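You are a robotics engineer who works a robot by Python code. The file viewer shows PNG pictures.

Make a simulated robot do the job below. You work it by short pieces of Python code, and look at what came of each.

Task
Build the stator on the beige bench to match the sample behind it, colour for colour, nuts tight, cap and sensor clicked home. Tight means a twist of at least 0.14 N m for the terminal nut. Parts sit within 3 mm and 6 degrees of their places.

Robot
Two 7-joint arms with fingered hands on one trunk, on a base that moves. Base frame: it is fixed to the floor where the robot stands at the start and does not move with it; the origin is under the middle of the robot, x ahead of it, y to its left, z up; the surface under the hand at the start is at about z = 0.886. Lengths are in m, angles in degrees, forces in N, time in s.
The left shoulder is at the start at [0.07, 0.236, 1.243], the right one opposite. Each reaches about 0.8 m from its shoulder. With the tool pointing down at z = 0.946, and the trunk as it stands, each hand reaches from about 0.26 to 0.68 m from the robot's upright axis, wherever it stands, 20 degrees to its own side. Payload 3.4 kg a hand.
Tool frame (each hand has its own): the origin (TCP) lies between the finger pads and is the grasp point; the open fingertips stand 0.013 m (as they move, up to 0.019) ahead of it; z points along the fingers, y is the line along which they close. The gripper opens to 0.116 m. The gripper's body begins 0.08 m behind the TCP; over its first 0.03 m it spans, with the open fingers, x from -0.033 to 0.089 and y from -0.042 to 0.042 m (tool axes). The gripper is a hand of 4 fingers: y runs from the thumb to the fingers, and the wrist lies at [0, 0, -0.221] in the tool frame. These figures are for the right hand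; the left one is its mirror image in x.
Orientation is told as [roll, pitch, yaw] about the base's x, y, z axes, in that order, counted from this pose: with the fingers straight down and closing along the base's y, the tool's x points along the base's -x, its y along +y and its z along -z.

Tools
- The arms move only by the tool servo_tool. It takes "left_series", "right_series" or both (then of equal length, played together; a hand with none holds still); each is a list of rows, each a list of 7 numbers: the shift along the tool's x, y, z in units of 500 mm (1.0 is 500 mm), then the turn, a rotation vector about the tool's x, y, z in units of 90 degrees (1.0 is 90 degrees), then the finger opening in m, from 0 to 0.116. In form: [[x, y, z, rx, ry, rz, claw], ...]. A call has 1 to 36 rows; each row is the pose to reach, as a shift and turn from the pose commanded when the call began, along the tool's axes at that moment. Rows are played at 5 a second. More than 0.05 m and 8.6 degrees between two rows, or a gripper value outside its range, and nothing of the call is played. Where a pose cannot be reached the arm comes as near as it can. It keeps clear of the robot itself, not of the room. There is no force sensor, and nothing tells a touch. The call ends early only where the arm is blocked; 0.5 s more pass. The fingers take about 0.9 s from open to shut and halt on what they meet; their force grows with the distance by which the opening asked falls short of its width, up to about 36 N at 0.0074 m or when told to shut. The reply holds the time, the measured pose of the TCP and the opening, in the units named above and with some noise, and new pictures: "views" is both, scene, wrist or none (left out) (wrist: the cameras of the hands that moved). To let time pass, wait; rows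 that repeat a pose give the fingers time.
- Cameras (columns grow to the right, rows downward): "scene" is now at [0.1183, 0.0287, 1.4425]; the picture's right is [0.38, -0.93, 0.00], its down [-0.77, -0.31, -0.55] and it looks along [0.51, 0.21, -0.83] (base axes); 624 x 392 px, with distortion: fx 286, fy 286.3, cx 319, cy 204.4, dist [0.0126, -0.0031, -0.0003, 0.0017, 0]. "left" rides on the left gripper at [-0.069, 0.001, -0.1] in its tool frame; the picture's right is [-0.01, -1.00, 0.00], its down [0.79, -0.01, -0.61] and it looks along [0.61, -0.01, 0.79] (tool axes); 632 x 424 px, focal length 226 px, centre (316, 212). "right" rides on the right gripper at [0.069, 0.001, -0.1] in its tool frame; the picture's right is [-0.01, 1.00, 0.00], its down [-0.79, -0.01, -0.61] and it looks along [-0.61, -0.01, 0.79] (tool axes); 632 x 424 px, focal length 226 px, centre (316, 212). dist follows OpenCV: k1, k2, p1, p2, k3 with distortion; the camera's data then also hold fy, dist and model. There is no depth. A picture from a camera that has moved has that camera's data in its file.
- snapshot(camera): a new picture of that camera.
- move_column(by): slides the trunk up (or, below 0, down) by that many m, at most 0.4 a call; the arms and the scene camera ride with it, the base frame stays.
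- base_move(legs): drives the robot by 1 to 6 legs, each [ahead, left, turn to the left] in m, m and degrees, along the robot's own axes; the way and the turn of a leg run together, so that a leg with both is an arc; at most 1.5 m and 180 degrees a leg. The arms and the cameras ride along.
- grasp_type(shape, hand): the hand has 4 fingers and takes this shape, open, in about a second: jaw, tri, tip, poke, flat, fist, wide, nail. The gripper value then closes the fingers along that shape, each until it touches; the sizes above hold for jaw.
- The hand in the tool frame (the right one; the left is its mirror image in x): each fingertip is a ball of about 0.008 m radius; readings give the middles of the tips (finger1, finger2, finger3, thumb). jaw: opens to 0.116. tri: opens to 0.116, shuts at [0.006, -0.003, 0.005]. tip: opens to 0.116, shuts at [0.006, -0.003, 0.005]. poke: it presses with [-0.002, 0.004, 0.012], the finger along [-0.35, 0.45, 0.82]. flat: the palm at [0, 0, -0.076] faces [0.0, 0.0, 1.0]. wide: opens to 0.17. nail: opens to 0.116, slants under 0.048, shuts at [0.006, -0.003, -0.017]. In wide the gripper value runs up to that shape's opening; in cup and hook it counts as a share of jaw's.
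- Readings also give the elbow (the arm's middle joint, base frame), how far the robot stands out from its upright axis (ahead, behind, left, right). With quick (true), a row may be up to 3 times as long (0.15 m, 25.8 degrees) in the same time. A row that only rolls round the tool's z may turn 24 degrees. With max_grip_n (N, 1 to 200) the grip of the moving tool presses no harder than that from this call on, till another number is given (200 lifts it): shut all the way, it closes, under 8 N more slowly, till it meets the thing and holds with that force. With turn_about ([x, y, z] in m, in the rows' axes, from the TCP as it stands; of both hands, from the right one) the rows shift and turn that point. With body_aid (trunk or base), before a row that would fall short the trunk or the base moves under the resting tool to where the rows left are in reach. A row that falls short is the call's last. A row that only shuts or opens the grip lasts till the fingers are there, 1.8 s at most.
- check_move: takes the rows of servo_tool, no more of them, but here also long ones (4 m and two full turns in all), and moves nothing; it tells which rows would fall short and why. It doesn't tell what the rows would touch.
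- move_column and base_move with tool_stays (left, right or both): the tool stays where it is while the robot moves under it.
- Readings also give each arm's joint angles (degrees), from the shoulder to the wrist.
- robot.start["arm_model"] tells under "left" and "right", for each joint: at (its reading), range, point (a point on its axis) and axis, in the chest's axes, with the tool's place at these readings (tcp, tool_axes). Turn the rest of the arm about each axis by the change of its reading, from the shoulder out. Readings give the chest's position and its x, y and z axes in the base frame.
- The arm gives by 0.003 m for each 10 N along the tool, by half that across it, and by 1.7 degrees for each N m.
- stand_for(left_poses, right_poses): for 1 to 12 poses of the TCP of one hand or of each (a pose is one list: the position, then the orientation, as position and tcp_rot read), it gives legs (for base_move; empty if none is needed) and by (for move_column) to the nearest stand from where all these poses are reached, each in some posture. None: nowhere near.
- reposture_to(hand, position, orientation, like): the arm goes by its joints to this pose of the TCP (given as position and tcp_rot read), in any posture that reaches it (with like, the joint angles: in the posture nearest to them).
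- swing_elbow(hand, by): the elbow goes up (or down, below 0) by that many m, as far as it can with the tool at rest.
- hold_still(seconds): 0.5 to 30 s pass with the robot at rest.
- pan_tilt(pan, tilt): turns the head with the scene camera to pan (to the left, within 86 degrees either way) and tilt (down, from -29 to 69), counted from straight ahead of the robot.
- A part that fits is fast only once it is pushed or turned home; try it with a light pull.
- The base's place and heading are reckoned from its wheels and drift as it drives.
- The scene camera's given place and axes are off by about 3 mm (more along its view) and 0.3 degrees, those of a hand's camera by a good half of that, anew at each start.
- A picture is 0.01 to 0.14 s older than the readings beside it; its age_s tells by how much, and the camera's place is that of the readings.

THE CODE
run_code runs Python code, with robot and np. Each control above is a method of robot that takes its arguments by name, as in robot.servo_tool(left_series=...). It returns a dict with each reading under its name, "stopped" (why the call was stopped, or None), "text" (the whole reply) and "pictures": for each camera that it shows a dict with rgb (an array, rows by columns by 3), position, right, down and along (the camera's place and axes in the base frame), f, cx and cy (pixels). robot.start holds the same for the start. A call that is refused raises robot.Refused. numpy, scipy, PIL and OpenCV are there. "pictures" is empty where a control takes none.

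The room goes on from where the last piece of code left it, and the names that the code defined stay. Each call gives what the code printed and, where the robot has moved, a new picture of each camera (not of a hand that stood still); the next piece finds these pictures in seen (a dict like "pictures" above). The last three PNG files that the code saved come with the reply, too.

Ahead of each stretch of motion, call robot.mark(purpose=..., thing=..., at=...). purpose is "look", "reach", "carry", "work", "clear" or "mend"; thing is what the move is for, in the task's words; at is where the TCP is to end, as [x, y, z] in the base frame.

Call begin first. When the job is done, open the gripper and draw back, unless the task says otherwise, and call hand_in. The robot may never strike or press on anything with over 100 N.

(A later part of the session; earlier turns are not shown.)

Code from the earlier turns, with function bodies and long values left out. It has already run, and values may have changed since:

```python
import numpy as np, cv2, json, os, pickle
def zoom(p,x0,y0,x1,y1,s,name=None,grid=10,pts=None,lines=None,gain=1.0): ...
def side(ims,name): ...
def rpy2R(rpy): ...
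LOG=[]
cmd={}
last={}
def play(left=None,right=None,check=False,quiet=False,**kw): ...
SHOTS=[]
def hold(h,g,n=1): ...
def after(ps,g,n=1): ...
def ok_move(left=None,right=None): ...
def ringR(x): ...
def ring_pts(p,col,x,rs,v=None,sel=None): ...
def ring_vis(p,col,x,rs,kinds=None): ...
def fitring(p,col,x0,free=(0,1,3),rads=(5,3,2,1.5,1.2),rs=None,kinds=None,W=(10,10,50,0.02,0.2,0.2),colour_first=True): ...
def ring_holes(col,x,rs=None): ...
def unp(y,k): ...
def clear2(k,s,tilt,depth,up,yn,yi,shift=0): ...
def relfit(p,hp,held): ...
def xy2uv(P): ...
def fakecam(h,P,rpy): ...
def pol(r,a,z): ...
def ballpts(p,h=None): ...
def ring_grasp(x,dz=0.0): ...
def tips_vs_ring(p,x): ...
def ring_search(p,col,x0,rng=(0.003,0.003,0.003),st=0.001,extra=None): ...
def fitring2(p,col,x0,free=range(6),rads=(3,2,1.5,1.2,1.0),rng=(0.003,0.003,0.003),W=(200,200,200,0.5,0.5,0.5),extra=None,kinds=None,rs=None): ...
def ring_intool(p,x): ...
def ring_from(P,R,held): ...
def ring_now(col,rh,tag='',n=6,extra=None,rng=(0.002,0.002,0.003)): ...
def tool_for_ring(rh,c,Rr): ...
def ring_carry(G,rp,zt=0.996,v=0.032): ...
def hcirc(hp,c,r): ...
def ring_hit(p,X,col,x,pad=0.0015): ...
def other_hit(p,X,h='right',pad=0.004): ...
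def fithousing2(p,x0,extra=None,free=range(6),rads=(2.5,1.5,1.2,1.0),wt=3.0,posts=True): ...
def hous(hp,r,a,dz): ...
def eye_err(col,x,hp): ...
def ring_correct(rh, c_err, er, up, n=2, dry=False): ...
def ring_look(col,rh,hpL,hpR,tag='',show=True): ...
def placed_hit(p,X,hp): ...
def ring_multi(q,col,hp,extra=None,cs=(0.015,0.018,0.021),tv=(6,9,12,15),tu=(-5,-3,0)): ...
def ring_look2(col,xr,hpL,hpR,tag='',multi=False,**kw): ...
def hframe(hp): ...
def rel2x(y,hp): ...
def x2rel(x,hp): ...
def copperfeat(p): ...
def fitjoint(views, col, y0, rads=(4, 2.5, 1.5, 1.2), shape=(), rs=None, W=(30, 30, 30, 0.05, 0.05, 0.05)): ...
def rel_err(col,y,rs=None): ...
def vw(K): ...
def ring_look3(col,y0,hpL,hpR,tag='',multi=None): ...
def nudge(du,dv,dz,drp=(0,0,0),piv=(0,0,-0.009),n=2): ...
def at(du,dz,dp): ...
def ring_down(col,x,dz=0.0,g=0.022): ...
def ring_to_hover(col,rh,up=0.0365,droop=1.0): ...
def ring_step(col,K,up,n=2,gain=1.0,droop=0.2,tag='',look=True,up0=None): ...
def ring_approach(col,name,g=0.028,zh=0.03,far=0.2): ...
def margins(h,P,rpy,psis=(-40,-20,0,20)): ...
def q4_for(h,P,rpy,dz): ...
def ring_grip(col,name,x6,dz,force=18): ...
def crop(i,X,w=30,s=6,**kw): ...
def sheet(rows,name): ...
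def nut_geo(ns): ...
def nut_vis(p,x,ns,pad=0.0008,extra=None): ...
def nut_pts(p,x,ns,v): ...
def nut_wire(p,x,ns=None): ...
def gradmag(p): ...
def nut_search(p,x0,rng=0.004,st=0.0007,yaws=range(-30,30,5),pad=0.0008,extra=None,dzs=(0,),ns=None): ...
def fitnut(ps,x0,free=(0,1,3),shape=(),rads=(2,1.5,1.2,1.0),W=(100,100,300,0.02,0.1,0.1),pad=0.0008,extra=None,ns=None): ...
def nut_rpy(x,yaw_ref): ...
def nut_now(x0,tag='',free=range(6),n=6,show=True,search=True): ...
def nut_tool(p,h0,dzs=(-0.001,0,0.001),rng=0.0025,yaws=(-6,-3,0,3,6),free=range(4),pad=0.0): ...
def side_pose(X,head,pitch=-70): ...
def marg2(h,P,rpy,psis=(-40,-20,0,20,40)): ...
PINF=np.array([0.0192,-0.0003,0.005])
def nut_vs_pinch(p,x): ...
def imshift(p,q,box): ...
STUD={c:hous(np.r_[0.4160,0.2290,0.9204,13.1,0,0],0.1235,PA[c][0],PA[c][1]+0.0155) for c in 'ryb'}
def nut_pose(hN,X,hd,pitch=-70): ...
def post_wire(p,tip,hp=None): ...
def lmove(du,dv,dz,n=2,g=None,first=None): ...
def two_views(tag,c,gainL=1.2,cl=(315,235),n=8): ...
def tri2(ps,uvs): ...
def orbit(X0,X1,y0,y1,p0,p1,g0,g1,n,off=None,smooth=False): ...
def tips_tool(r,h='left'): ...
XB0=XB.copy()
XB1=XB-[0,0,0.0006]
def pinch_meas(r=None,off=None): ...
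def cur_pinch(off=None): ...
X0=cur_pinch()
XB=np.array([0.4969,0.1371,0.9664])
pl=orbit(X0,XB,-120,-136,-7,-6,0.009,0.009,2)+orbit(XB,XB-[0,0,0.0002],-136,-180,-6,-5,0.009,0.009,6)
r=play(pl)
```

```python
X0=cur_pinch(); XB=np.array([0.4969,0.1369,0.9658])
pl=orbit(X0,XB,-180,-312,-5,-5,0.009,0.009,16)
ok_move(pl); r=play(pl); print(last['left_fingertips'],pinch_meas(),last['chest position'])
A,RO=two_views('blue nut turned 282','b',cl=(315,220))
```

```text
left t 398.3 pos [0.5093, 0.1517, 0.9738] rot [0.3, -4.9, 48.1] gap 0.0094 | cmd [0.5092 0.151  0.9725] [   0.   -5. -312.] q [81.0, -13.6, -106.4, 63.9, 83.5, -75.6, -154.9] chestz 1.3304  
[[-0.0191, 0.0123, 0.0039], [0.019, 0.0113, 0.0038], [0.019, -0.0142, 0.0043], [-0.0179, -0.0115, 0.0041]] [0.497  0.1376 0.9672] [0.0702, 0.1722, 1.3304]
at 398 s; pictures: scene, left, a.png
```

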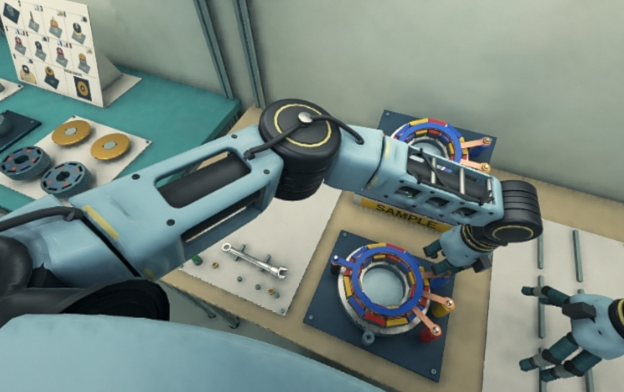

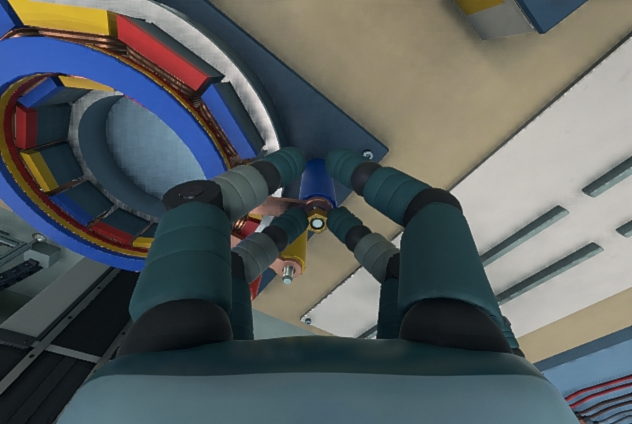

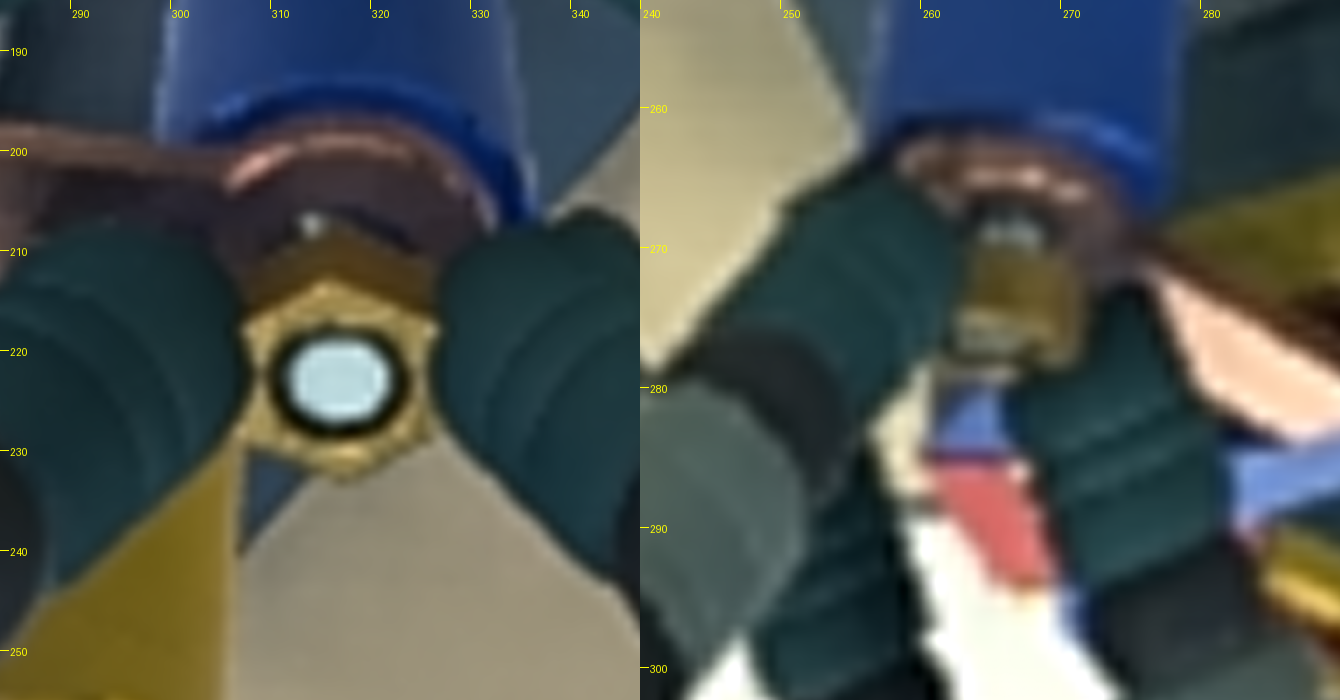

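```python
idx=[i for i in range(len(SHOTS)) if SHOTS[i].get('tag') in ('around blue nut','blue nut turned 90','blue nut turned 150','blue nut turned 282')]
cs=[(317.2,221.2),(313.4,227.4),(314,223),(316.8,223)]
ims=[zoom(SHOTS[i],round(c[0])-14,round(c[1])-32,round(c[0])+14,round(c[1])+13,12,grid=5,gain=1.3) for i,c in zip(idx,cs)]
side(ims,'a.png')
idr=[i for i in range(len(SHOTS)) if SHOTS[i].get('tag') in ('right: around blue nut','right: blue nut turned 282')]
ims=[zoom(SHOTS[i],252,256,280,286,16,grid=5,gain=1.4) for i in idr]+[zoom(SHOTS[idr[0]],62,308,106,352,11,grid=10,gain=1.4)]
side(ims,'b.png')
```

```text
at 398 s; pictures: a.png, b.png
```

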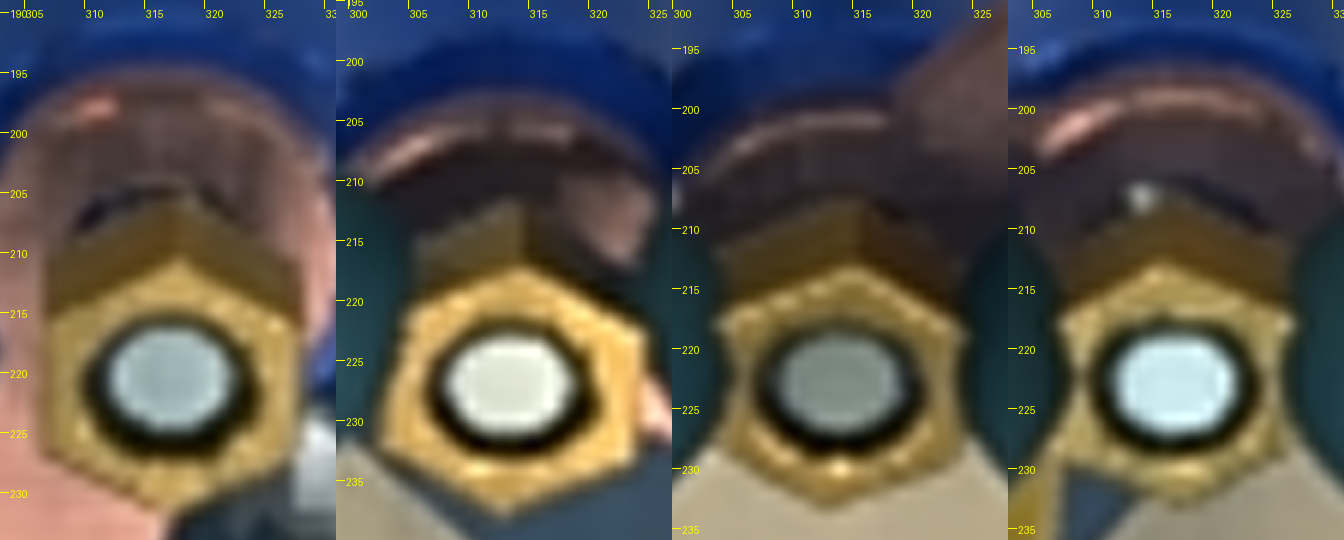

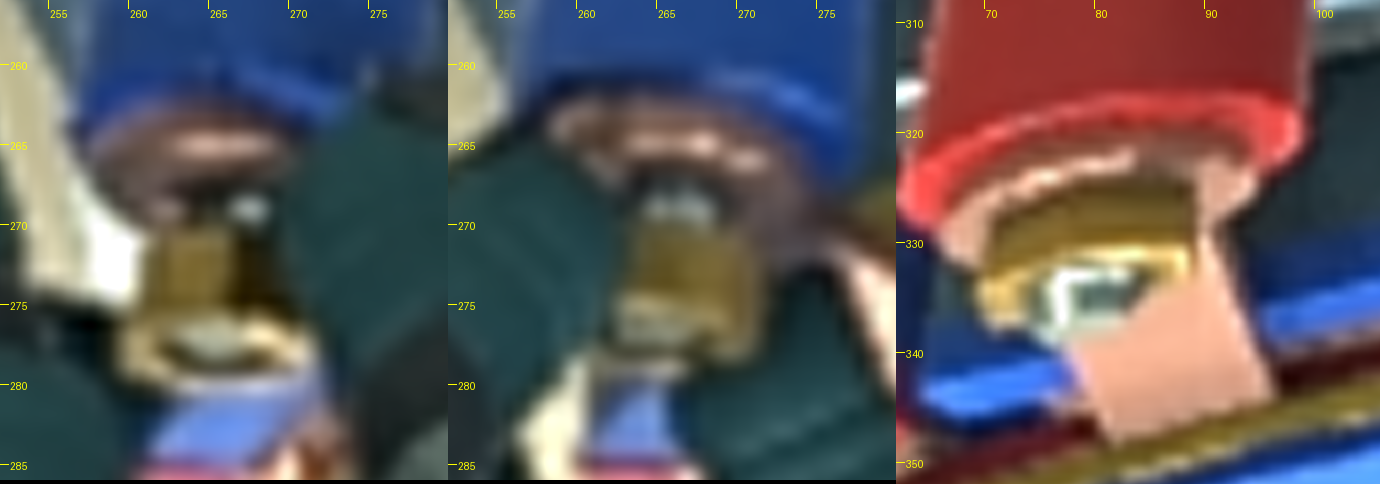

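```python
def rewind(X,y0,y1,pitch=-5,g=0.032,up=0.003,g_end=0.022,off=None,step=23):
    X0=cur_pinch(off); n=int(np.ceil(abs(y1-y0)/step))+1
    p0=cmd['left']['rpy'][1]
    pl=orbit(X0,X0,y0,y0,p0,p0,g,g,1,off)
    # eased turn back
    s=np.ones(n+2); s[0]=s[-1]=0.3; s[1]=s[-2]=0.7; t=np.cumsum(s)/s.sum()
    for k,tt in enumerate(t):
        rp=np.array([0,p0+(pitch-p0)*tt,y0+(y1-y0)*tt]); h=up*min(1,(k+1)/2,(len(t)-1-k)/2)
        Xk=X0+(X-X0)*tt+[0,0,h]
        pl.append((Xk-rpy2R(rp)@(PINF if off is None else off),rp,g if k<len(t)-1 else g_end))
    return pl
XB=np.array([0.4967,0.1366,0.9658])
pl=rewind(XB,-312,-12)
print(len(pl)); ok_move(pl); r=play(pl,quick=True); print(last['left_fingertips'],pinch_meas())
A,RO=two_views('blue rewound','b',cl=(315,220))
```

```text
18
left t 403.0 pos [0.5154, 0.1333, 0.9727] rot [0.0, -4.8, -11.8] gap 0.0198 | cmd [0.515  0.133  0.9725] [  0.  -5. -12.] q [75.0, -12.2, -99.0, 63.9, 75.1, -75.6, 144.1] chestz 1.332  
[[-0.0184, 0.014, 0.003], [0.0194, 0.015, 0.0035], [0.0199, -0.0164, 0.005], [-0.0181, -0.0166, 0.0044]] [0.497  0.1368 0.9661]
at 403 s; pictures: scene, left, a.png
```

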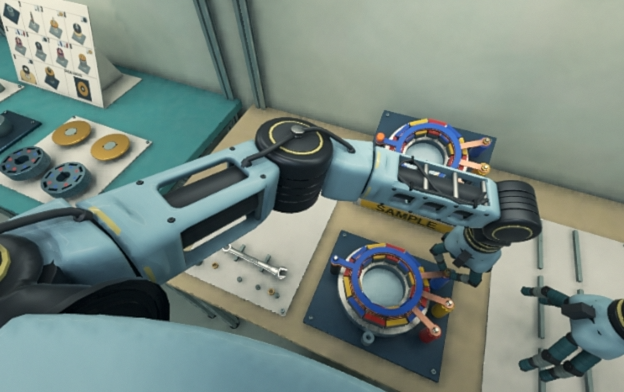

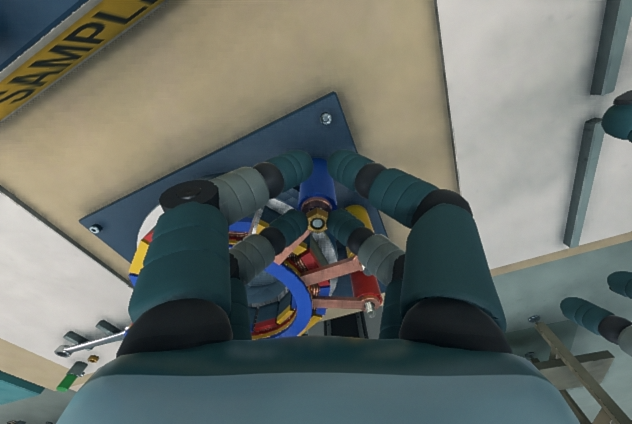

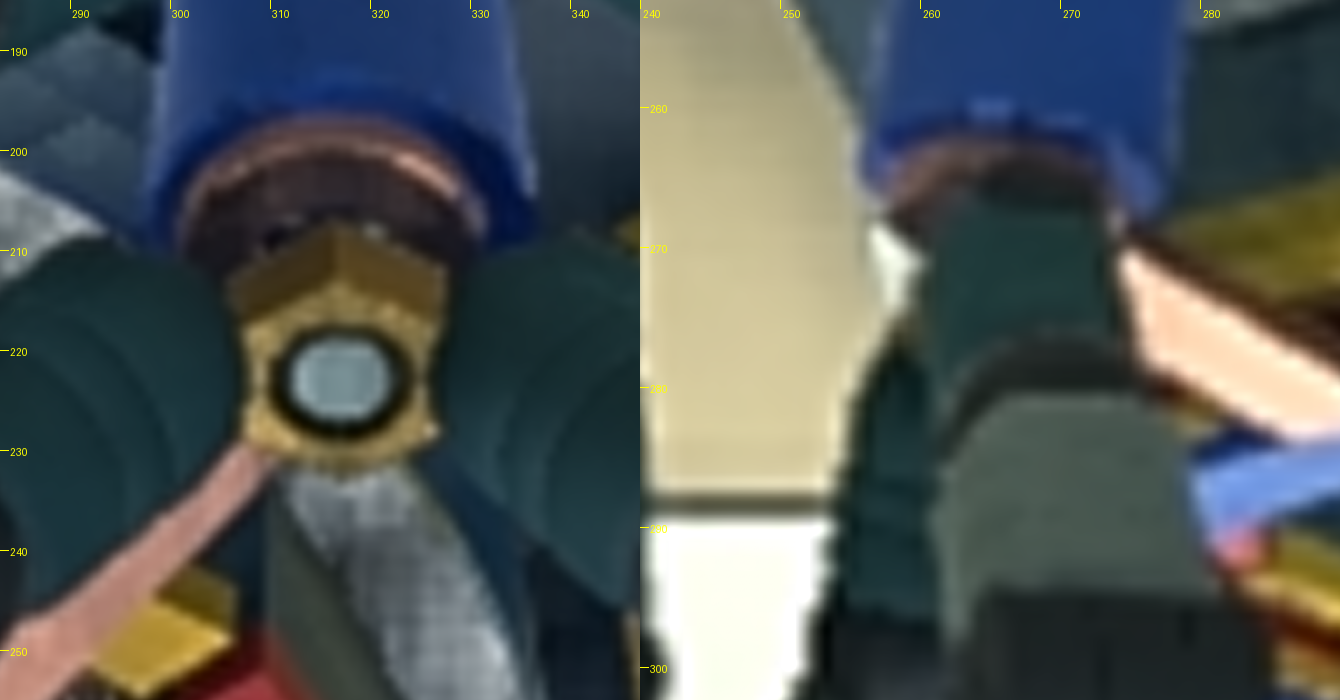

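```python
r=robot.hold_still(seconds=0.5); last.update(r); print(r['left_finger_gap'],r['left_fingertips'],r['left_position'],pinch_meas(r))
print([round(p[2],3) for p in pl])
A,RO=two_views('blue rewound b','b',cl=(315,220))
```

```text
0.0204 [[-0.0191, 0.0179, 0.0051], [0.0188, 0.0199, 0.0049], [0.019, -0.0208, 0.0048], [-0.0173, -0.0189, 0.0056]] [0.5156, 0.1338, 0.9726] [0.4972 0.1374 0.966 ]
[0.032, 0.032, 0.032, 0.032, 0.032, 0.032, 0.032, 0.032, 0.032, 0.032, 0.032, 0.032, 0.032, 0.032, 0.032, 0.032, 0.032, 0.022]
at 403 s; pictures: scene, a.png
```

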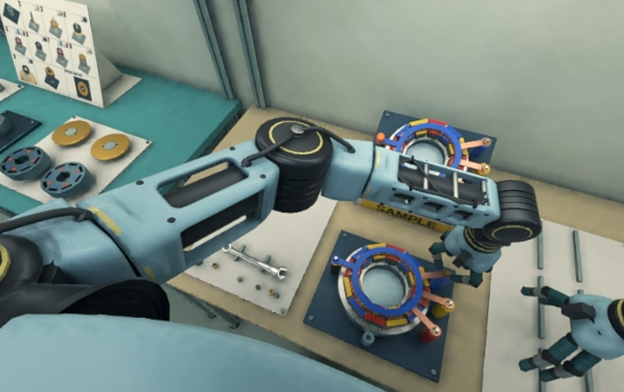

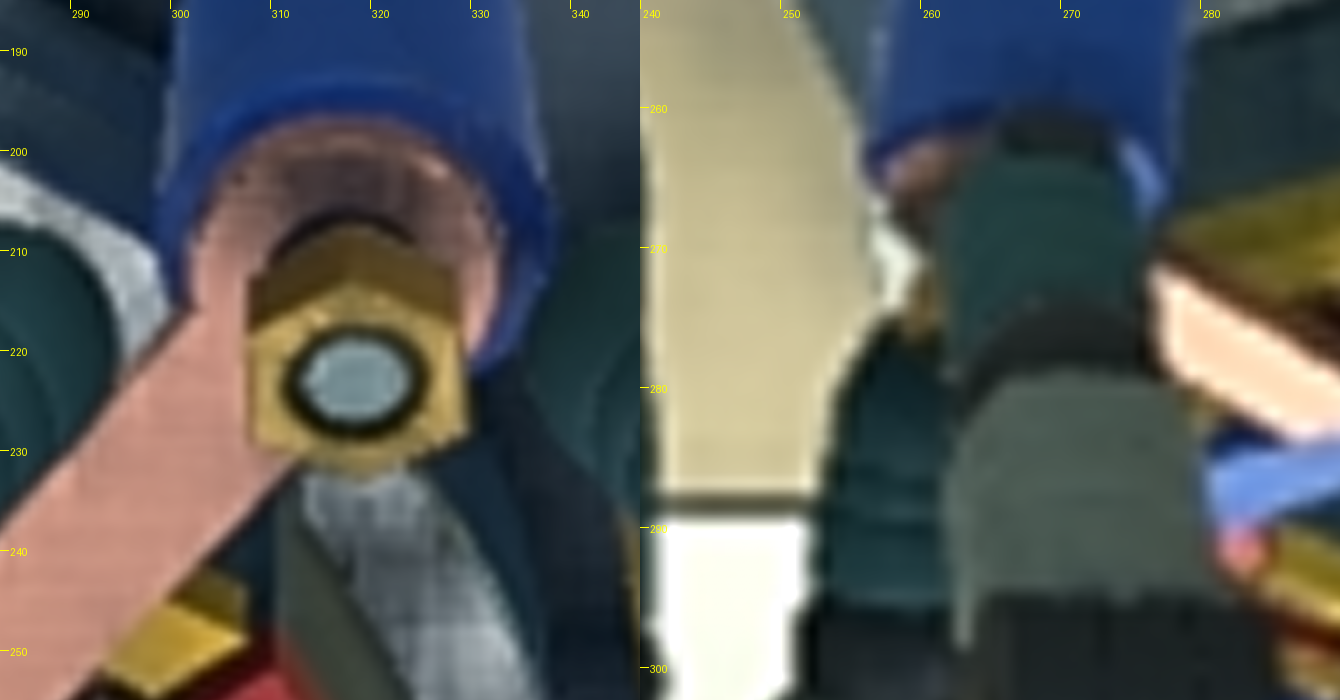

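```python
def stroke(X,y0,y1,dz=-0.0006,pitch=-5,g=0.009,step=12.5,off=None,gs=(0.0160,0.0125)):
    X0=cur_pinch(off); o=PINF if off is None else off; pl=[]; p0=cmd['left']['rpy'][1]; yc=cmd['left']['rpy'][2]
    G=list(gs)+[g,g]
    for k,gg in enumerate(G):
        t=min(1,(k+1)/2); rp=np.array([0,p0+(pitch-p0)*t,yc+(y0-yc)*t]); pl.append((X0+(X-X0)*t-rpy2R(rp)@o,rp,gg))
    n=int(np.ceil(abs(y1-y0)/step))+3; s=np.ones(n); s[0]=s[-1]=0.2; s[1]=s[-2]=0.5; s[2]=s[-3]=0.8; t=np.cumsum(s)/s.sum()
    for tt in t:
        rp=np.array([0,pitch,y0+(y1-y0)*tt]); pl.append((X+[0,0,dz*tt]-rpy2R(rp)@o,rp,g))
    return pl
XB=np.array([0.4968,0.1361,0.9660])
pl=stroke(XB,-11,-312,dz=-0.0003); print(len(pl)); ok_move(pl); r=play(pl,quick=True); print(last['left_fingertips'],pinch_meas())
A,RO=two_views('blue stroke 2','b',cl=(315,220))
```

```text
32
left t 415.3 pos [0.5141, 0.1541, 0.9716] rot [0.1, -5.0, 48.1] gap 0.012 | cmd [0.5091 0.1502 0.9724] [   0.   -5. -312.] q [81.3, -13.6, -106.7, 63.9, 83.7, -75.2, -155.0] chestz 1.3303  
[[-0.019, 0.0045, 0.0], [0.0184, 0.0097, 0.0016], [0.0193, -0.0106, 0.0035], [-0.0171, -0.007, 0.0011]] [0.5018 0.14   0.9649]
at 415 s; pictures: scene, left, a.png
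```

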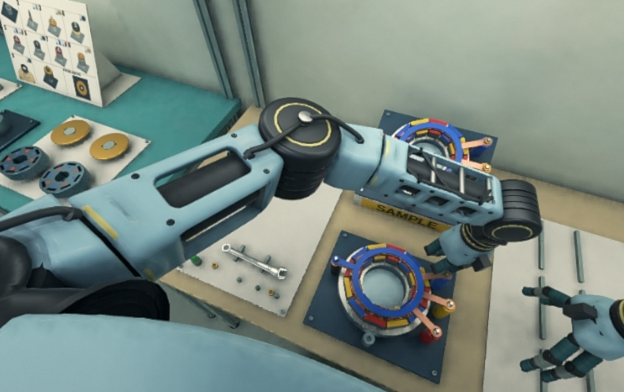

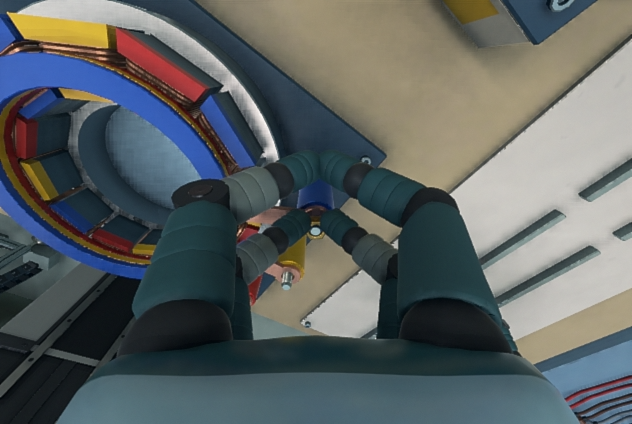

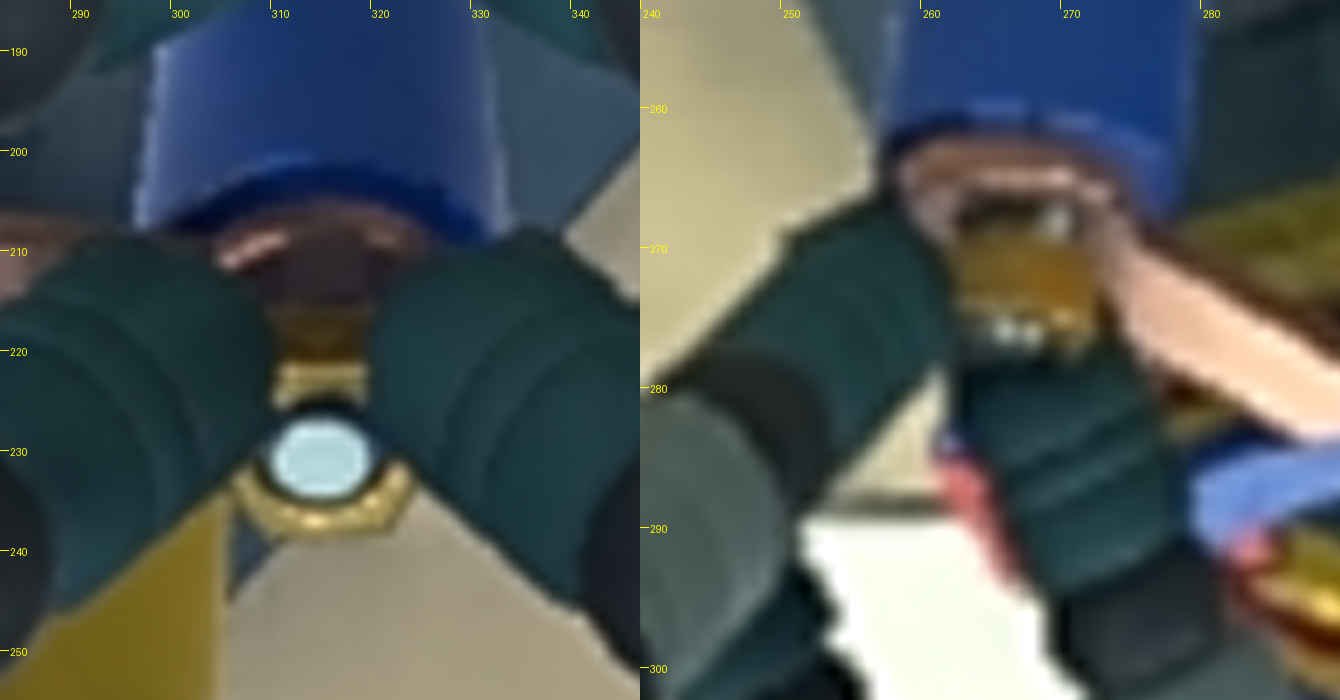

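```python
pl=hold('left',0.032,2); r=play(pl); print(last['left_fingertips'],pinch_meas())
A,RO=two_views('blue opened 2','b',cl=(315,220))
```

```text
left t 417.0 pos [0.5107, 0.1512, 0.9734] rot [0.3, -4.9, 48.1] gap 0.0324 | cmd [0.5091 0.1502 0.9724] [   0.   -5. -312.] q [81.2, -14.0, -106.6, 63.4, 84.0, -75.6, -155.2] chestz 1.3312  
[[-0.0184, 0.0242, 0.0038], [0.0193, 0.0271, 0.0053], [0.0187, -0.024, 0.0051], [-0.0179, -0.0239, 0.0046]] [0.4984 0.1371 0.9668]
at 417 s; pictures: scene, left, a.png
```

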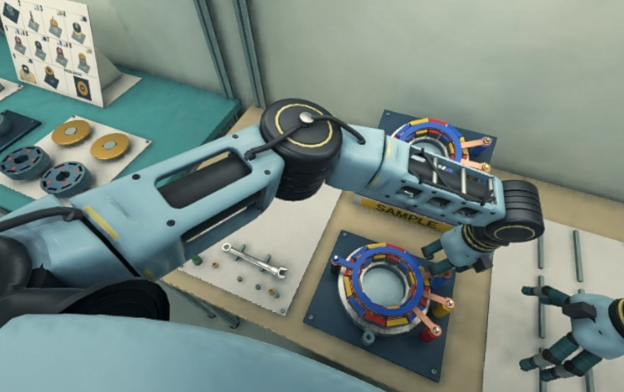

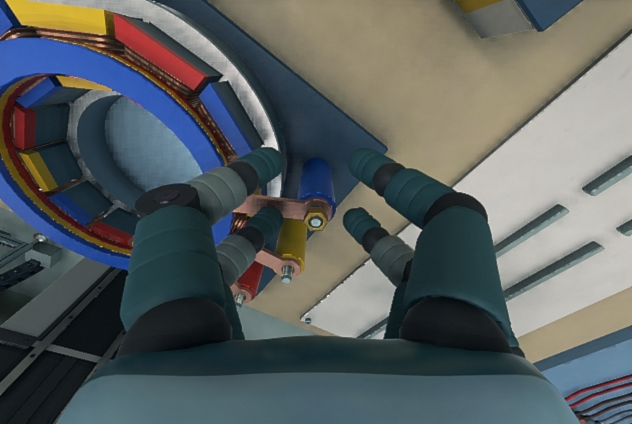

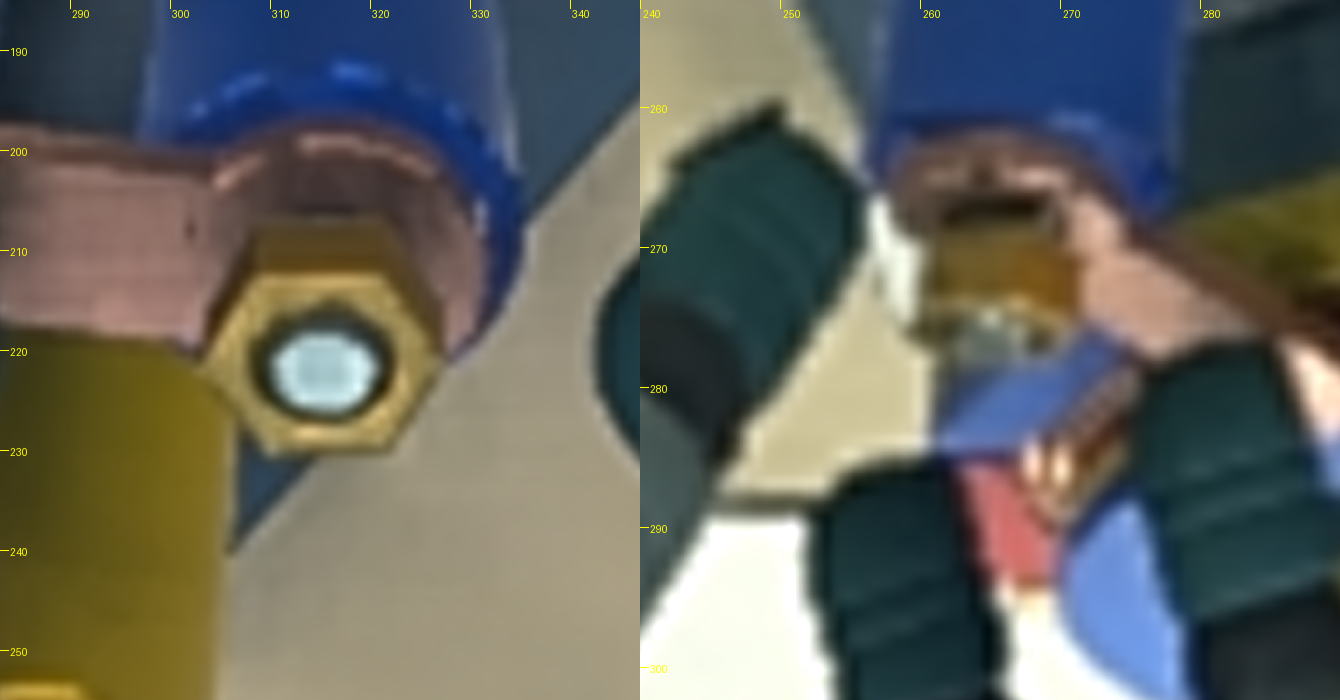

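```python
def ease_t(total,step):
    n=int(np.ceil(abs(total)/step))+3; s=np.ones(n); s[0]=s[-1]=0.2; s[1]=s[-2]=0.5; s[2]=s[-3]=0.8; return np.cumsum(s)/s.sum()
def rewind(X,y1,pitch=-5,up=0.003,off=None,step=23):
    o=PINF if off is None else off; X0=cur_pinch(off); p0,y0=cmd['left']['rpy'][1:]; g=cmd['left']['g']; t=ease_t(y1-y0,step); pl=[]
    for k,tt in enumerate(t):
        rp=np.array([0,p0+(pitch-p0)*tt,y0+(y1-y0)*tt]); h=up*min(1,(k+1)/2,(len(t)-1-k)/3)
        pl.append((X0+(X-X0)*tt+[0,0,h]-rpy2R(rp)@o,rp,g))
    return pl
def turn(X,y1,dz=-0.0003,step=12.5,off=None,pitch=None):
    o=PINF if off is None else off; X0=cur_pinch(off); p0,y0=cmd['left']['rpy'][1:]; g=cmd['left']['g']; pl=[]; p1=p0 if pitch is None else pitch
    for k,tt in enumerate(ease_t(y1-y0,step)):
        rp=np.array([0,p0+(p1-p0)*tt,y0+(y1-y0)*tt]); pl.append((X0+(X-X0)*min(1,(k+1)/3)+[0,0,dz*tt]-rpy2R(rp)@o,rp,g))
    return pl
def show(): print('   tips',(np.array(last['left_fingertips'])*1000).round(1).tolist(),'pinch',pinch_meas())
XB=np.array([0.4967,0.1360,0.9657])
pl=rewind(XB,-42); ok_move(pl); play(pl,quick=True); show()
play(hold('left',0.009,1)); show()
A,RO=two_views('blue gripped 3','b',cl=(315,220))
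```

```text
left t 420.7 pos [0.5109, 0.1241, 0.9722] rot [0.0, -5.0, -41.9] gap 0.0319 | cmd [0.5108 0.1237 0.9724] [  0.  -5. -42.] q [75.7, -12.0, -99.7, 64.6, 77.9, -73.4, 114.1] chestz 1.3311  
   tips [[-18.4, 24.2, 3.8], [19.5, 23.6, 4.9], [18.7, -24.0, 5.1], [-17.9, -23.9, 4.6]] pinch [0.4968 0.1364 0.9655]
left t 422.4 pos [0.5105, 0.1254, 0.9715] rot [-0.1, -5.0, -41.9] gap 0.0083 | cmd [0.5108 0.1237 0.9724] [  0.  -5. -42.] q [75.8, -11.9, -99.7, 64.8, 77.9, -73.4, 114.2] chestz 1.3311  
   tips [[-18.9, 12.0, 5.6], [19.1, 13.4, 5.3], [18.5, -14.4, 4.4], [-18.4, -11.8, 4.8]] pinch [0.4964 0.1377 0.9648]
at 422 s; pictures: scene, left, a.png
```

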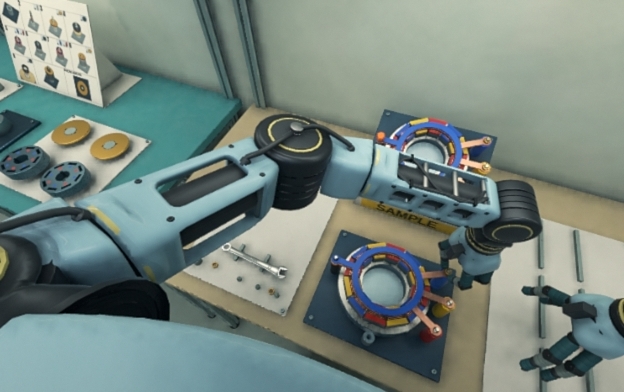

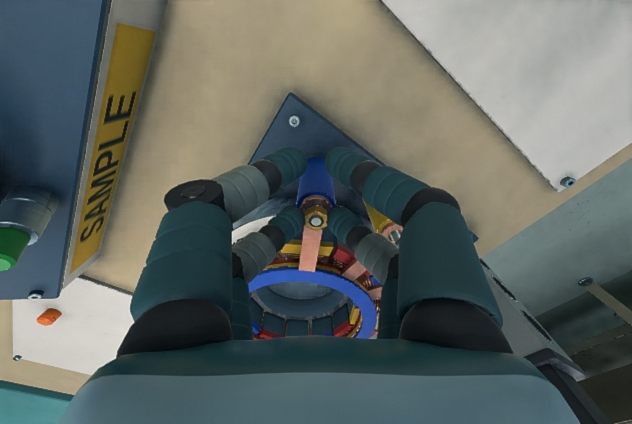

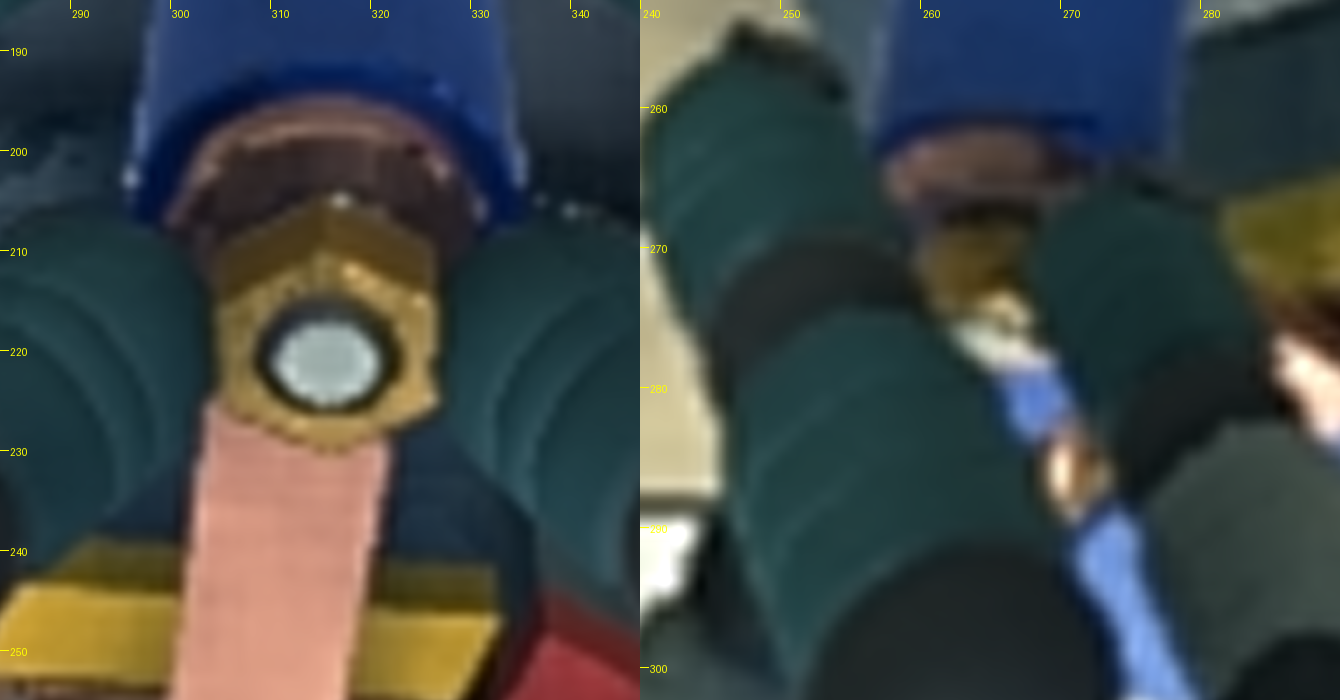

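```python
XB=np.array([0.4967,0.1360,0.9661])
pl=turn(XB,-318,dz=-0.0003,step=8.4); print(len(pl)); ok_move(pl); play(pl); show()
A,RO=two_views('blue stroke 3','b',cl=(315,220))
```

```text
36
left t 430.3 pos [0.5096, 0.1487, 0.9741] rot [0.1, -4.8, 42.0] gap 0.0081 | cmd [0.5104 0.1487 0.9725] [   0.   -5. -318.] q [81.7, -13.8, -107.0, 64.0, 84.4, -74.6, -160.9] chestz 1.3315  
   tips [[-18.9, 12.0, 5.6], [18.5, 11.4, 5.1], [19.2, -13.4, 4.8], [-18.4, -11.8, 4.8]] pinch [0.4959 0.136  0.9675]
at 430 s; pictures: scene, left, a.png
```

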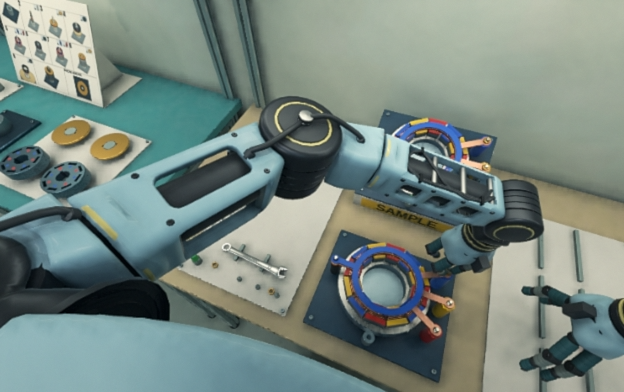

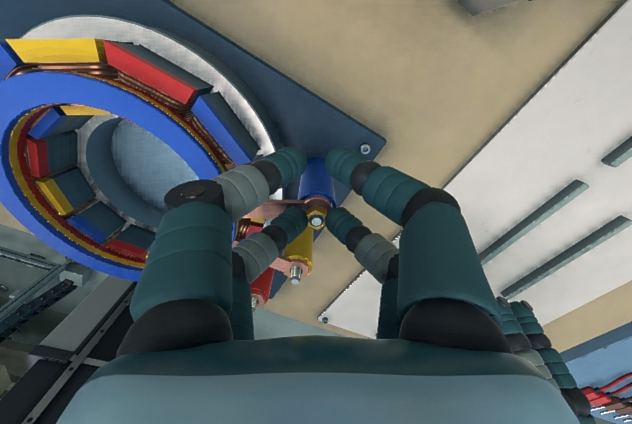

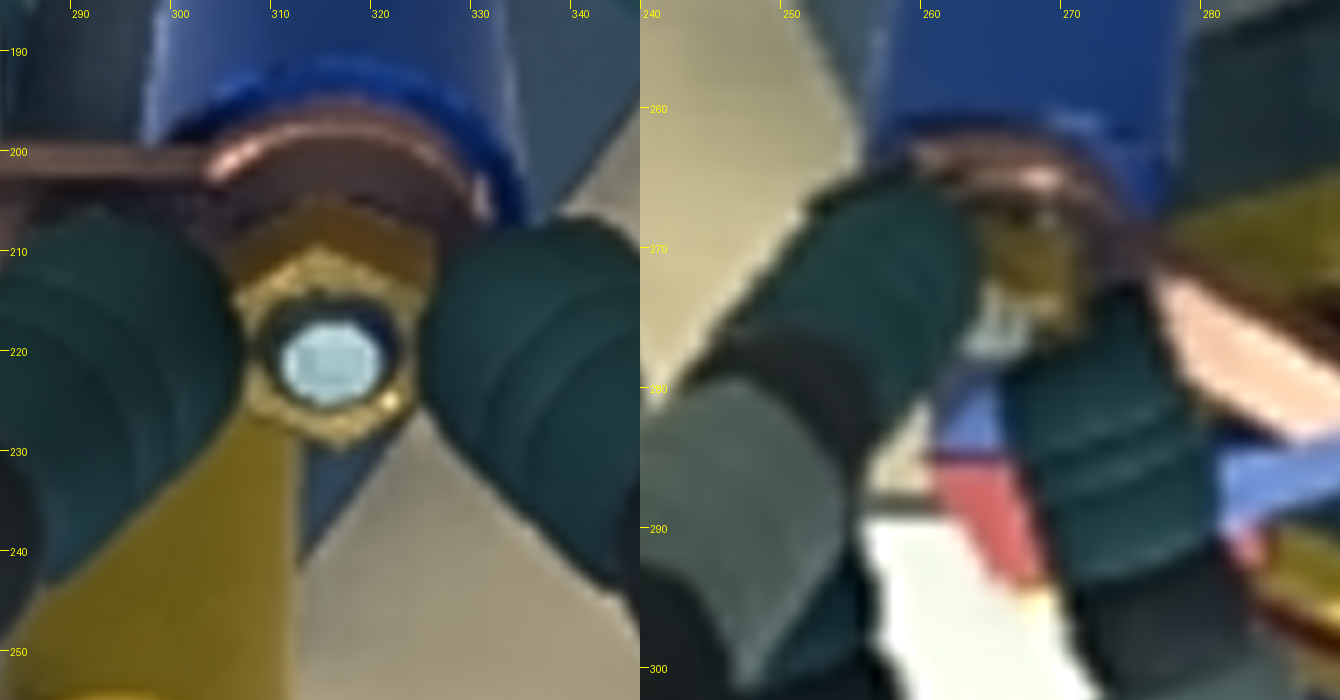

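```python
def turn_n(X,y1,dz=-0.0003,off=None,step=8.56):
    o=PINF if off is None else off; X0=cur_pinch(off); p0,y0=cmd['left']['rpy'][1:]; g=cmd['left']['g']; pl=[]
    n=int(np.ceil(abs(y1-y0)/step))+1; s=np.ones(n); s[0]=0.6; s[-1]=0.4; t=np.cumsum(s)/s.sum()
    for k,tt in enumerate(t):
        rp=np.array([0,p0,y0+(y1-y0)*tt]); pl.append((X0+(X-X0)*min(1,(k+1)/3)+[0,0,dz*tt]-rpy2R(rp)@o,rp,g))
    return pl
def cycle(X,y0,y1,g=0.009,pitch=-5,dz=-0.0003,gopen=0.032):
    play(hold('left',gopen,1),quiet=True)
    pl=rewind(X,y0,pitch); ok_move(pl); play(pl,quick=True,quiet=True); show()
    play(hold('left',g,1),quiet=True); show()
    pl=turn_n(X,y1,dz); ok_move(pl); play(pl); show()
XB=np.array([0.4967,0.1360,0.9657])
cycle(XB,-17,-316)
A,RO=two_views('blue stroke 4','b',cl=(315,220))
```

```text
tips [[-19.4, 23.9, 5.9], [19.4, 24.3, 5.4], [19.4, -23.5, 5.0], [-18.8, -24.2, 5.1]] pinch [0.4972 0.1356 0.9657]
   tips [[-19.2, 5.2, 2.0], [19.6, 11.4, 3.5], [18.8, -13.4, 4.9], [-18.4, -8.3, 3.1]] pinch [0.497  0.1355 0.9659]
left t 444.7 pos [0.5029, 0.1437, 0.9726] rot [0.1, -4.1, 44.1] gap 0.0083 | cmd [0.5099 0.1492 0.9721] [   0.   -5. -316.] q [81.6, -13.7, -107.2, 64.6, 85.1, -74.2, -158.4] chestz 1.3298  
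   tips [[-19.7, 11.7, 5.0], [19.3, 13.2, 4.5], [18.5, -11.4, 4.5], [-17.7, -12.9, 5.6]] pinch [0.4896 0.1304 0.9662]
at 445 s; pictures: scene, left, a.png
```

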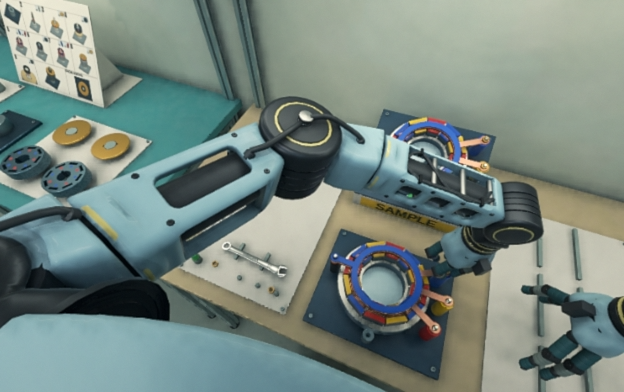

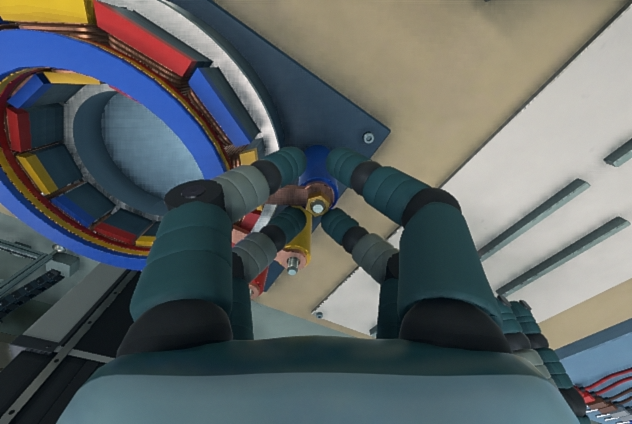

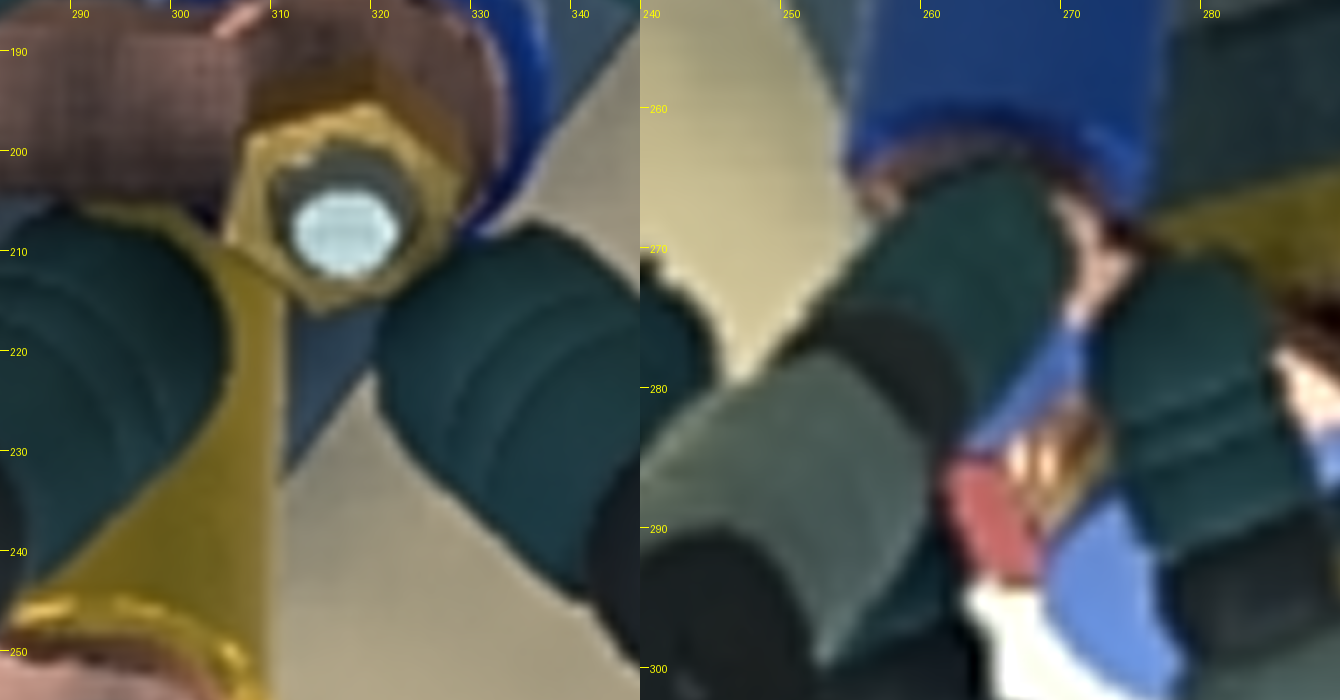

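```python
robot.mark(purpose='mend',thing='terminal nut',at=list(np.round(cmd['left']['P'],4)))
X0=cur_pinch()
pl=orbit(X0,X0+[0,0,0.001],-316,-300,-5,-5,0.032,0.032,2)+orbit(X0+[0,0,0.001],X0+[0,0,0.004],-300,-276,-5,-5,0.032,0.032,3)
ok_move(pl); play(pl); show()
A,RO=two_views('blue after 4','b',cl=(315,220))
```

```text
left t 446.3 pos [0.4986, 0.154, 0.9775] rot [-0.2, -5.1, 84.0] gap 0.0306 | cmd [0.4984 0.1546 0.9761] [   0.   -5. -276.] q [81.0, -13.5, -106.0, 64.5, 85.1, -78.0, -119.2] chestz 1.3335  
   tips [[-19.0, 23.9, 4.4], [18.9, 24.7, 5.0], [19.0, -25.1, 4.6], [-18.0, -23.8, 4.6]] pinch [0.497  0.1354 0.9708]
at 446 s; pictures: scene, left, a.png
```

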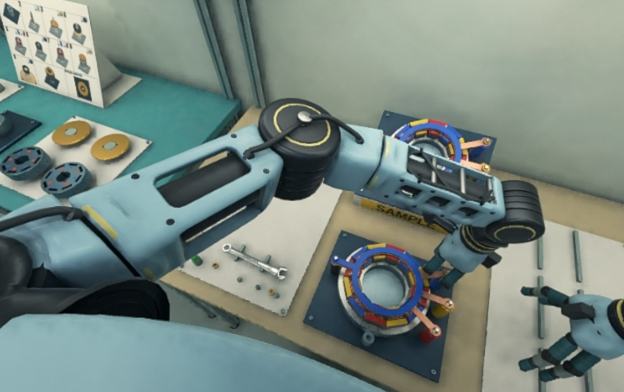

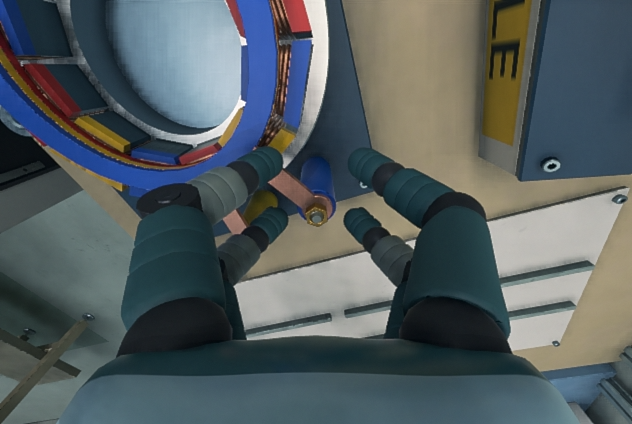

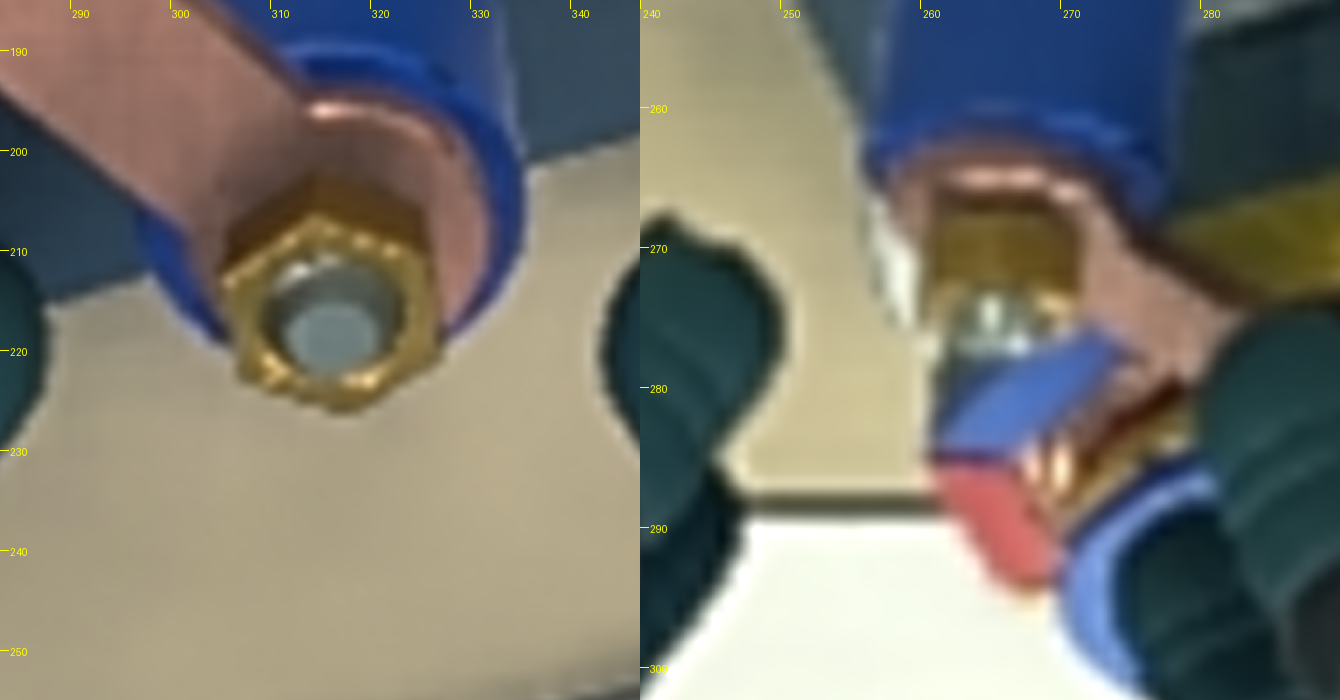

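```python
ARM={c:float(np.degrees(np.arctan2(0.229-STUD[c][1],0.416-STUD[c][0]))) for c in 'ryb'}; print(ARM)
def bump(c,yaw,flat=42,ramp=20):
    d=abs((yaw+90-ARM[c]+90)%180-90)   # angle of the nearer finger from the copper arm
    return float(np.clip((flat+ramp-d)/ramp,0,1))
def turn_z(c,X,y1,zlow,zhigh,off=None,step=8.5,pitch=None):
    o=PINF if off is None else off; X0=cur_pinch(off); p0,y0=cmd['left']['rpy'][1:]; g=cmd['left']['g']; pl=[]
    n=int(np.ceil(abs(y1-y0)/step))+1; s=np.ones(n); s[0]=0.6; s[-1]=0.4; t=np.cumsum(s)/s.sum()
    for k,tt in enumerate(t):
        y=y0+(y1-y0)*tt; rp=np.array([0,p0,y]); Xk=X0+(X-X0)*min(1,(k+1)/3); Xk[2]=zlow+(zhigh-zlow)*bump(c,y)
        pl.append((Xk-rpy2R(rp)@o,rp,g))
    return pl
robot.mark(purpose='work',thing='terminal nut',at=list(np.round(side_pose(XB,-250,-5)[0],4)))
XB=np.array([0.4968,0.1357,0.9657])
pl=rewind(XB,-28.5,up=0.002); ok_move(pl); play(pl,quick=True,quiet=True); show()
play(hold('left',0.008,1),max_grip_n=5); show()
pl=turn_z('b',XB,-250,0.9655,0.9678); ok_move(pl); play(pl); show()
A,RO=two_views('blue stroke 5','b',cl=(315,220))
```

```text
{'r': 75.1, 'y': 103.1, 'b': 131.1}
   tips [[-19.0, 23.9, 4.4], [18.9, 24.7, 5.0], [19.0, -25.1, 4.6], [-18.0, -23.8, 4.6]] pinch [0.4973 0.1352 0.9646]
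left t 451.1 pos [0.5138, 0.1267, 0.9714] rot [-0.2, -4.8, -28.4] gap 0.0069 | cmd [0.5134 0.127  0.9724] [  0.   -5.  -28.5] q [76.3, -12.6, -100.9, 63.8, 78.2, -73.2, 127.6] chestz 1.3335  
   tips [[-19.1, 12.1, 4.1], [19.7, 13.4, 4.4], [18.2, -13.1, 5.0], [-18.8, -11.6, 5.0]] pinch [0.4972 0.1353 0.9648]
left t 457.4 pos [0.4908, 0.1543, 0.9736] rot [-0.2, -4.8, 110.0] gap 0.0069 | cmd [0.4901 0.1532 0.9722] [   0.   -5. -250.] q [79.9, -13.1, -104.9, 64.5, 85.6, -79.1, -93.9] chestz 1.3315  
   tips [[-17.3, 12.0, 4.7], [19.0, 12.4, 5.0], [18.1, -12.0, 4.8], [-18.8, -11.6, 5.0]] pinch [0.4975 0.1368 0.967 ]
at 457 s; pictures: scene, left, a.png
```

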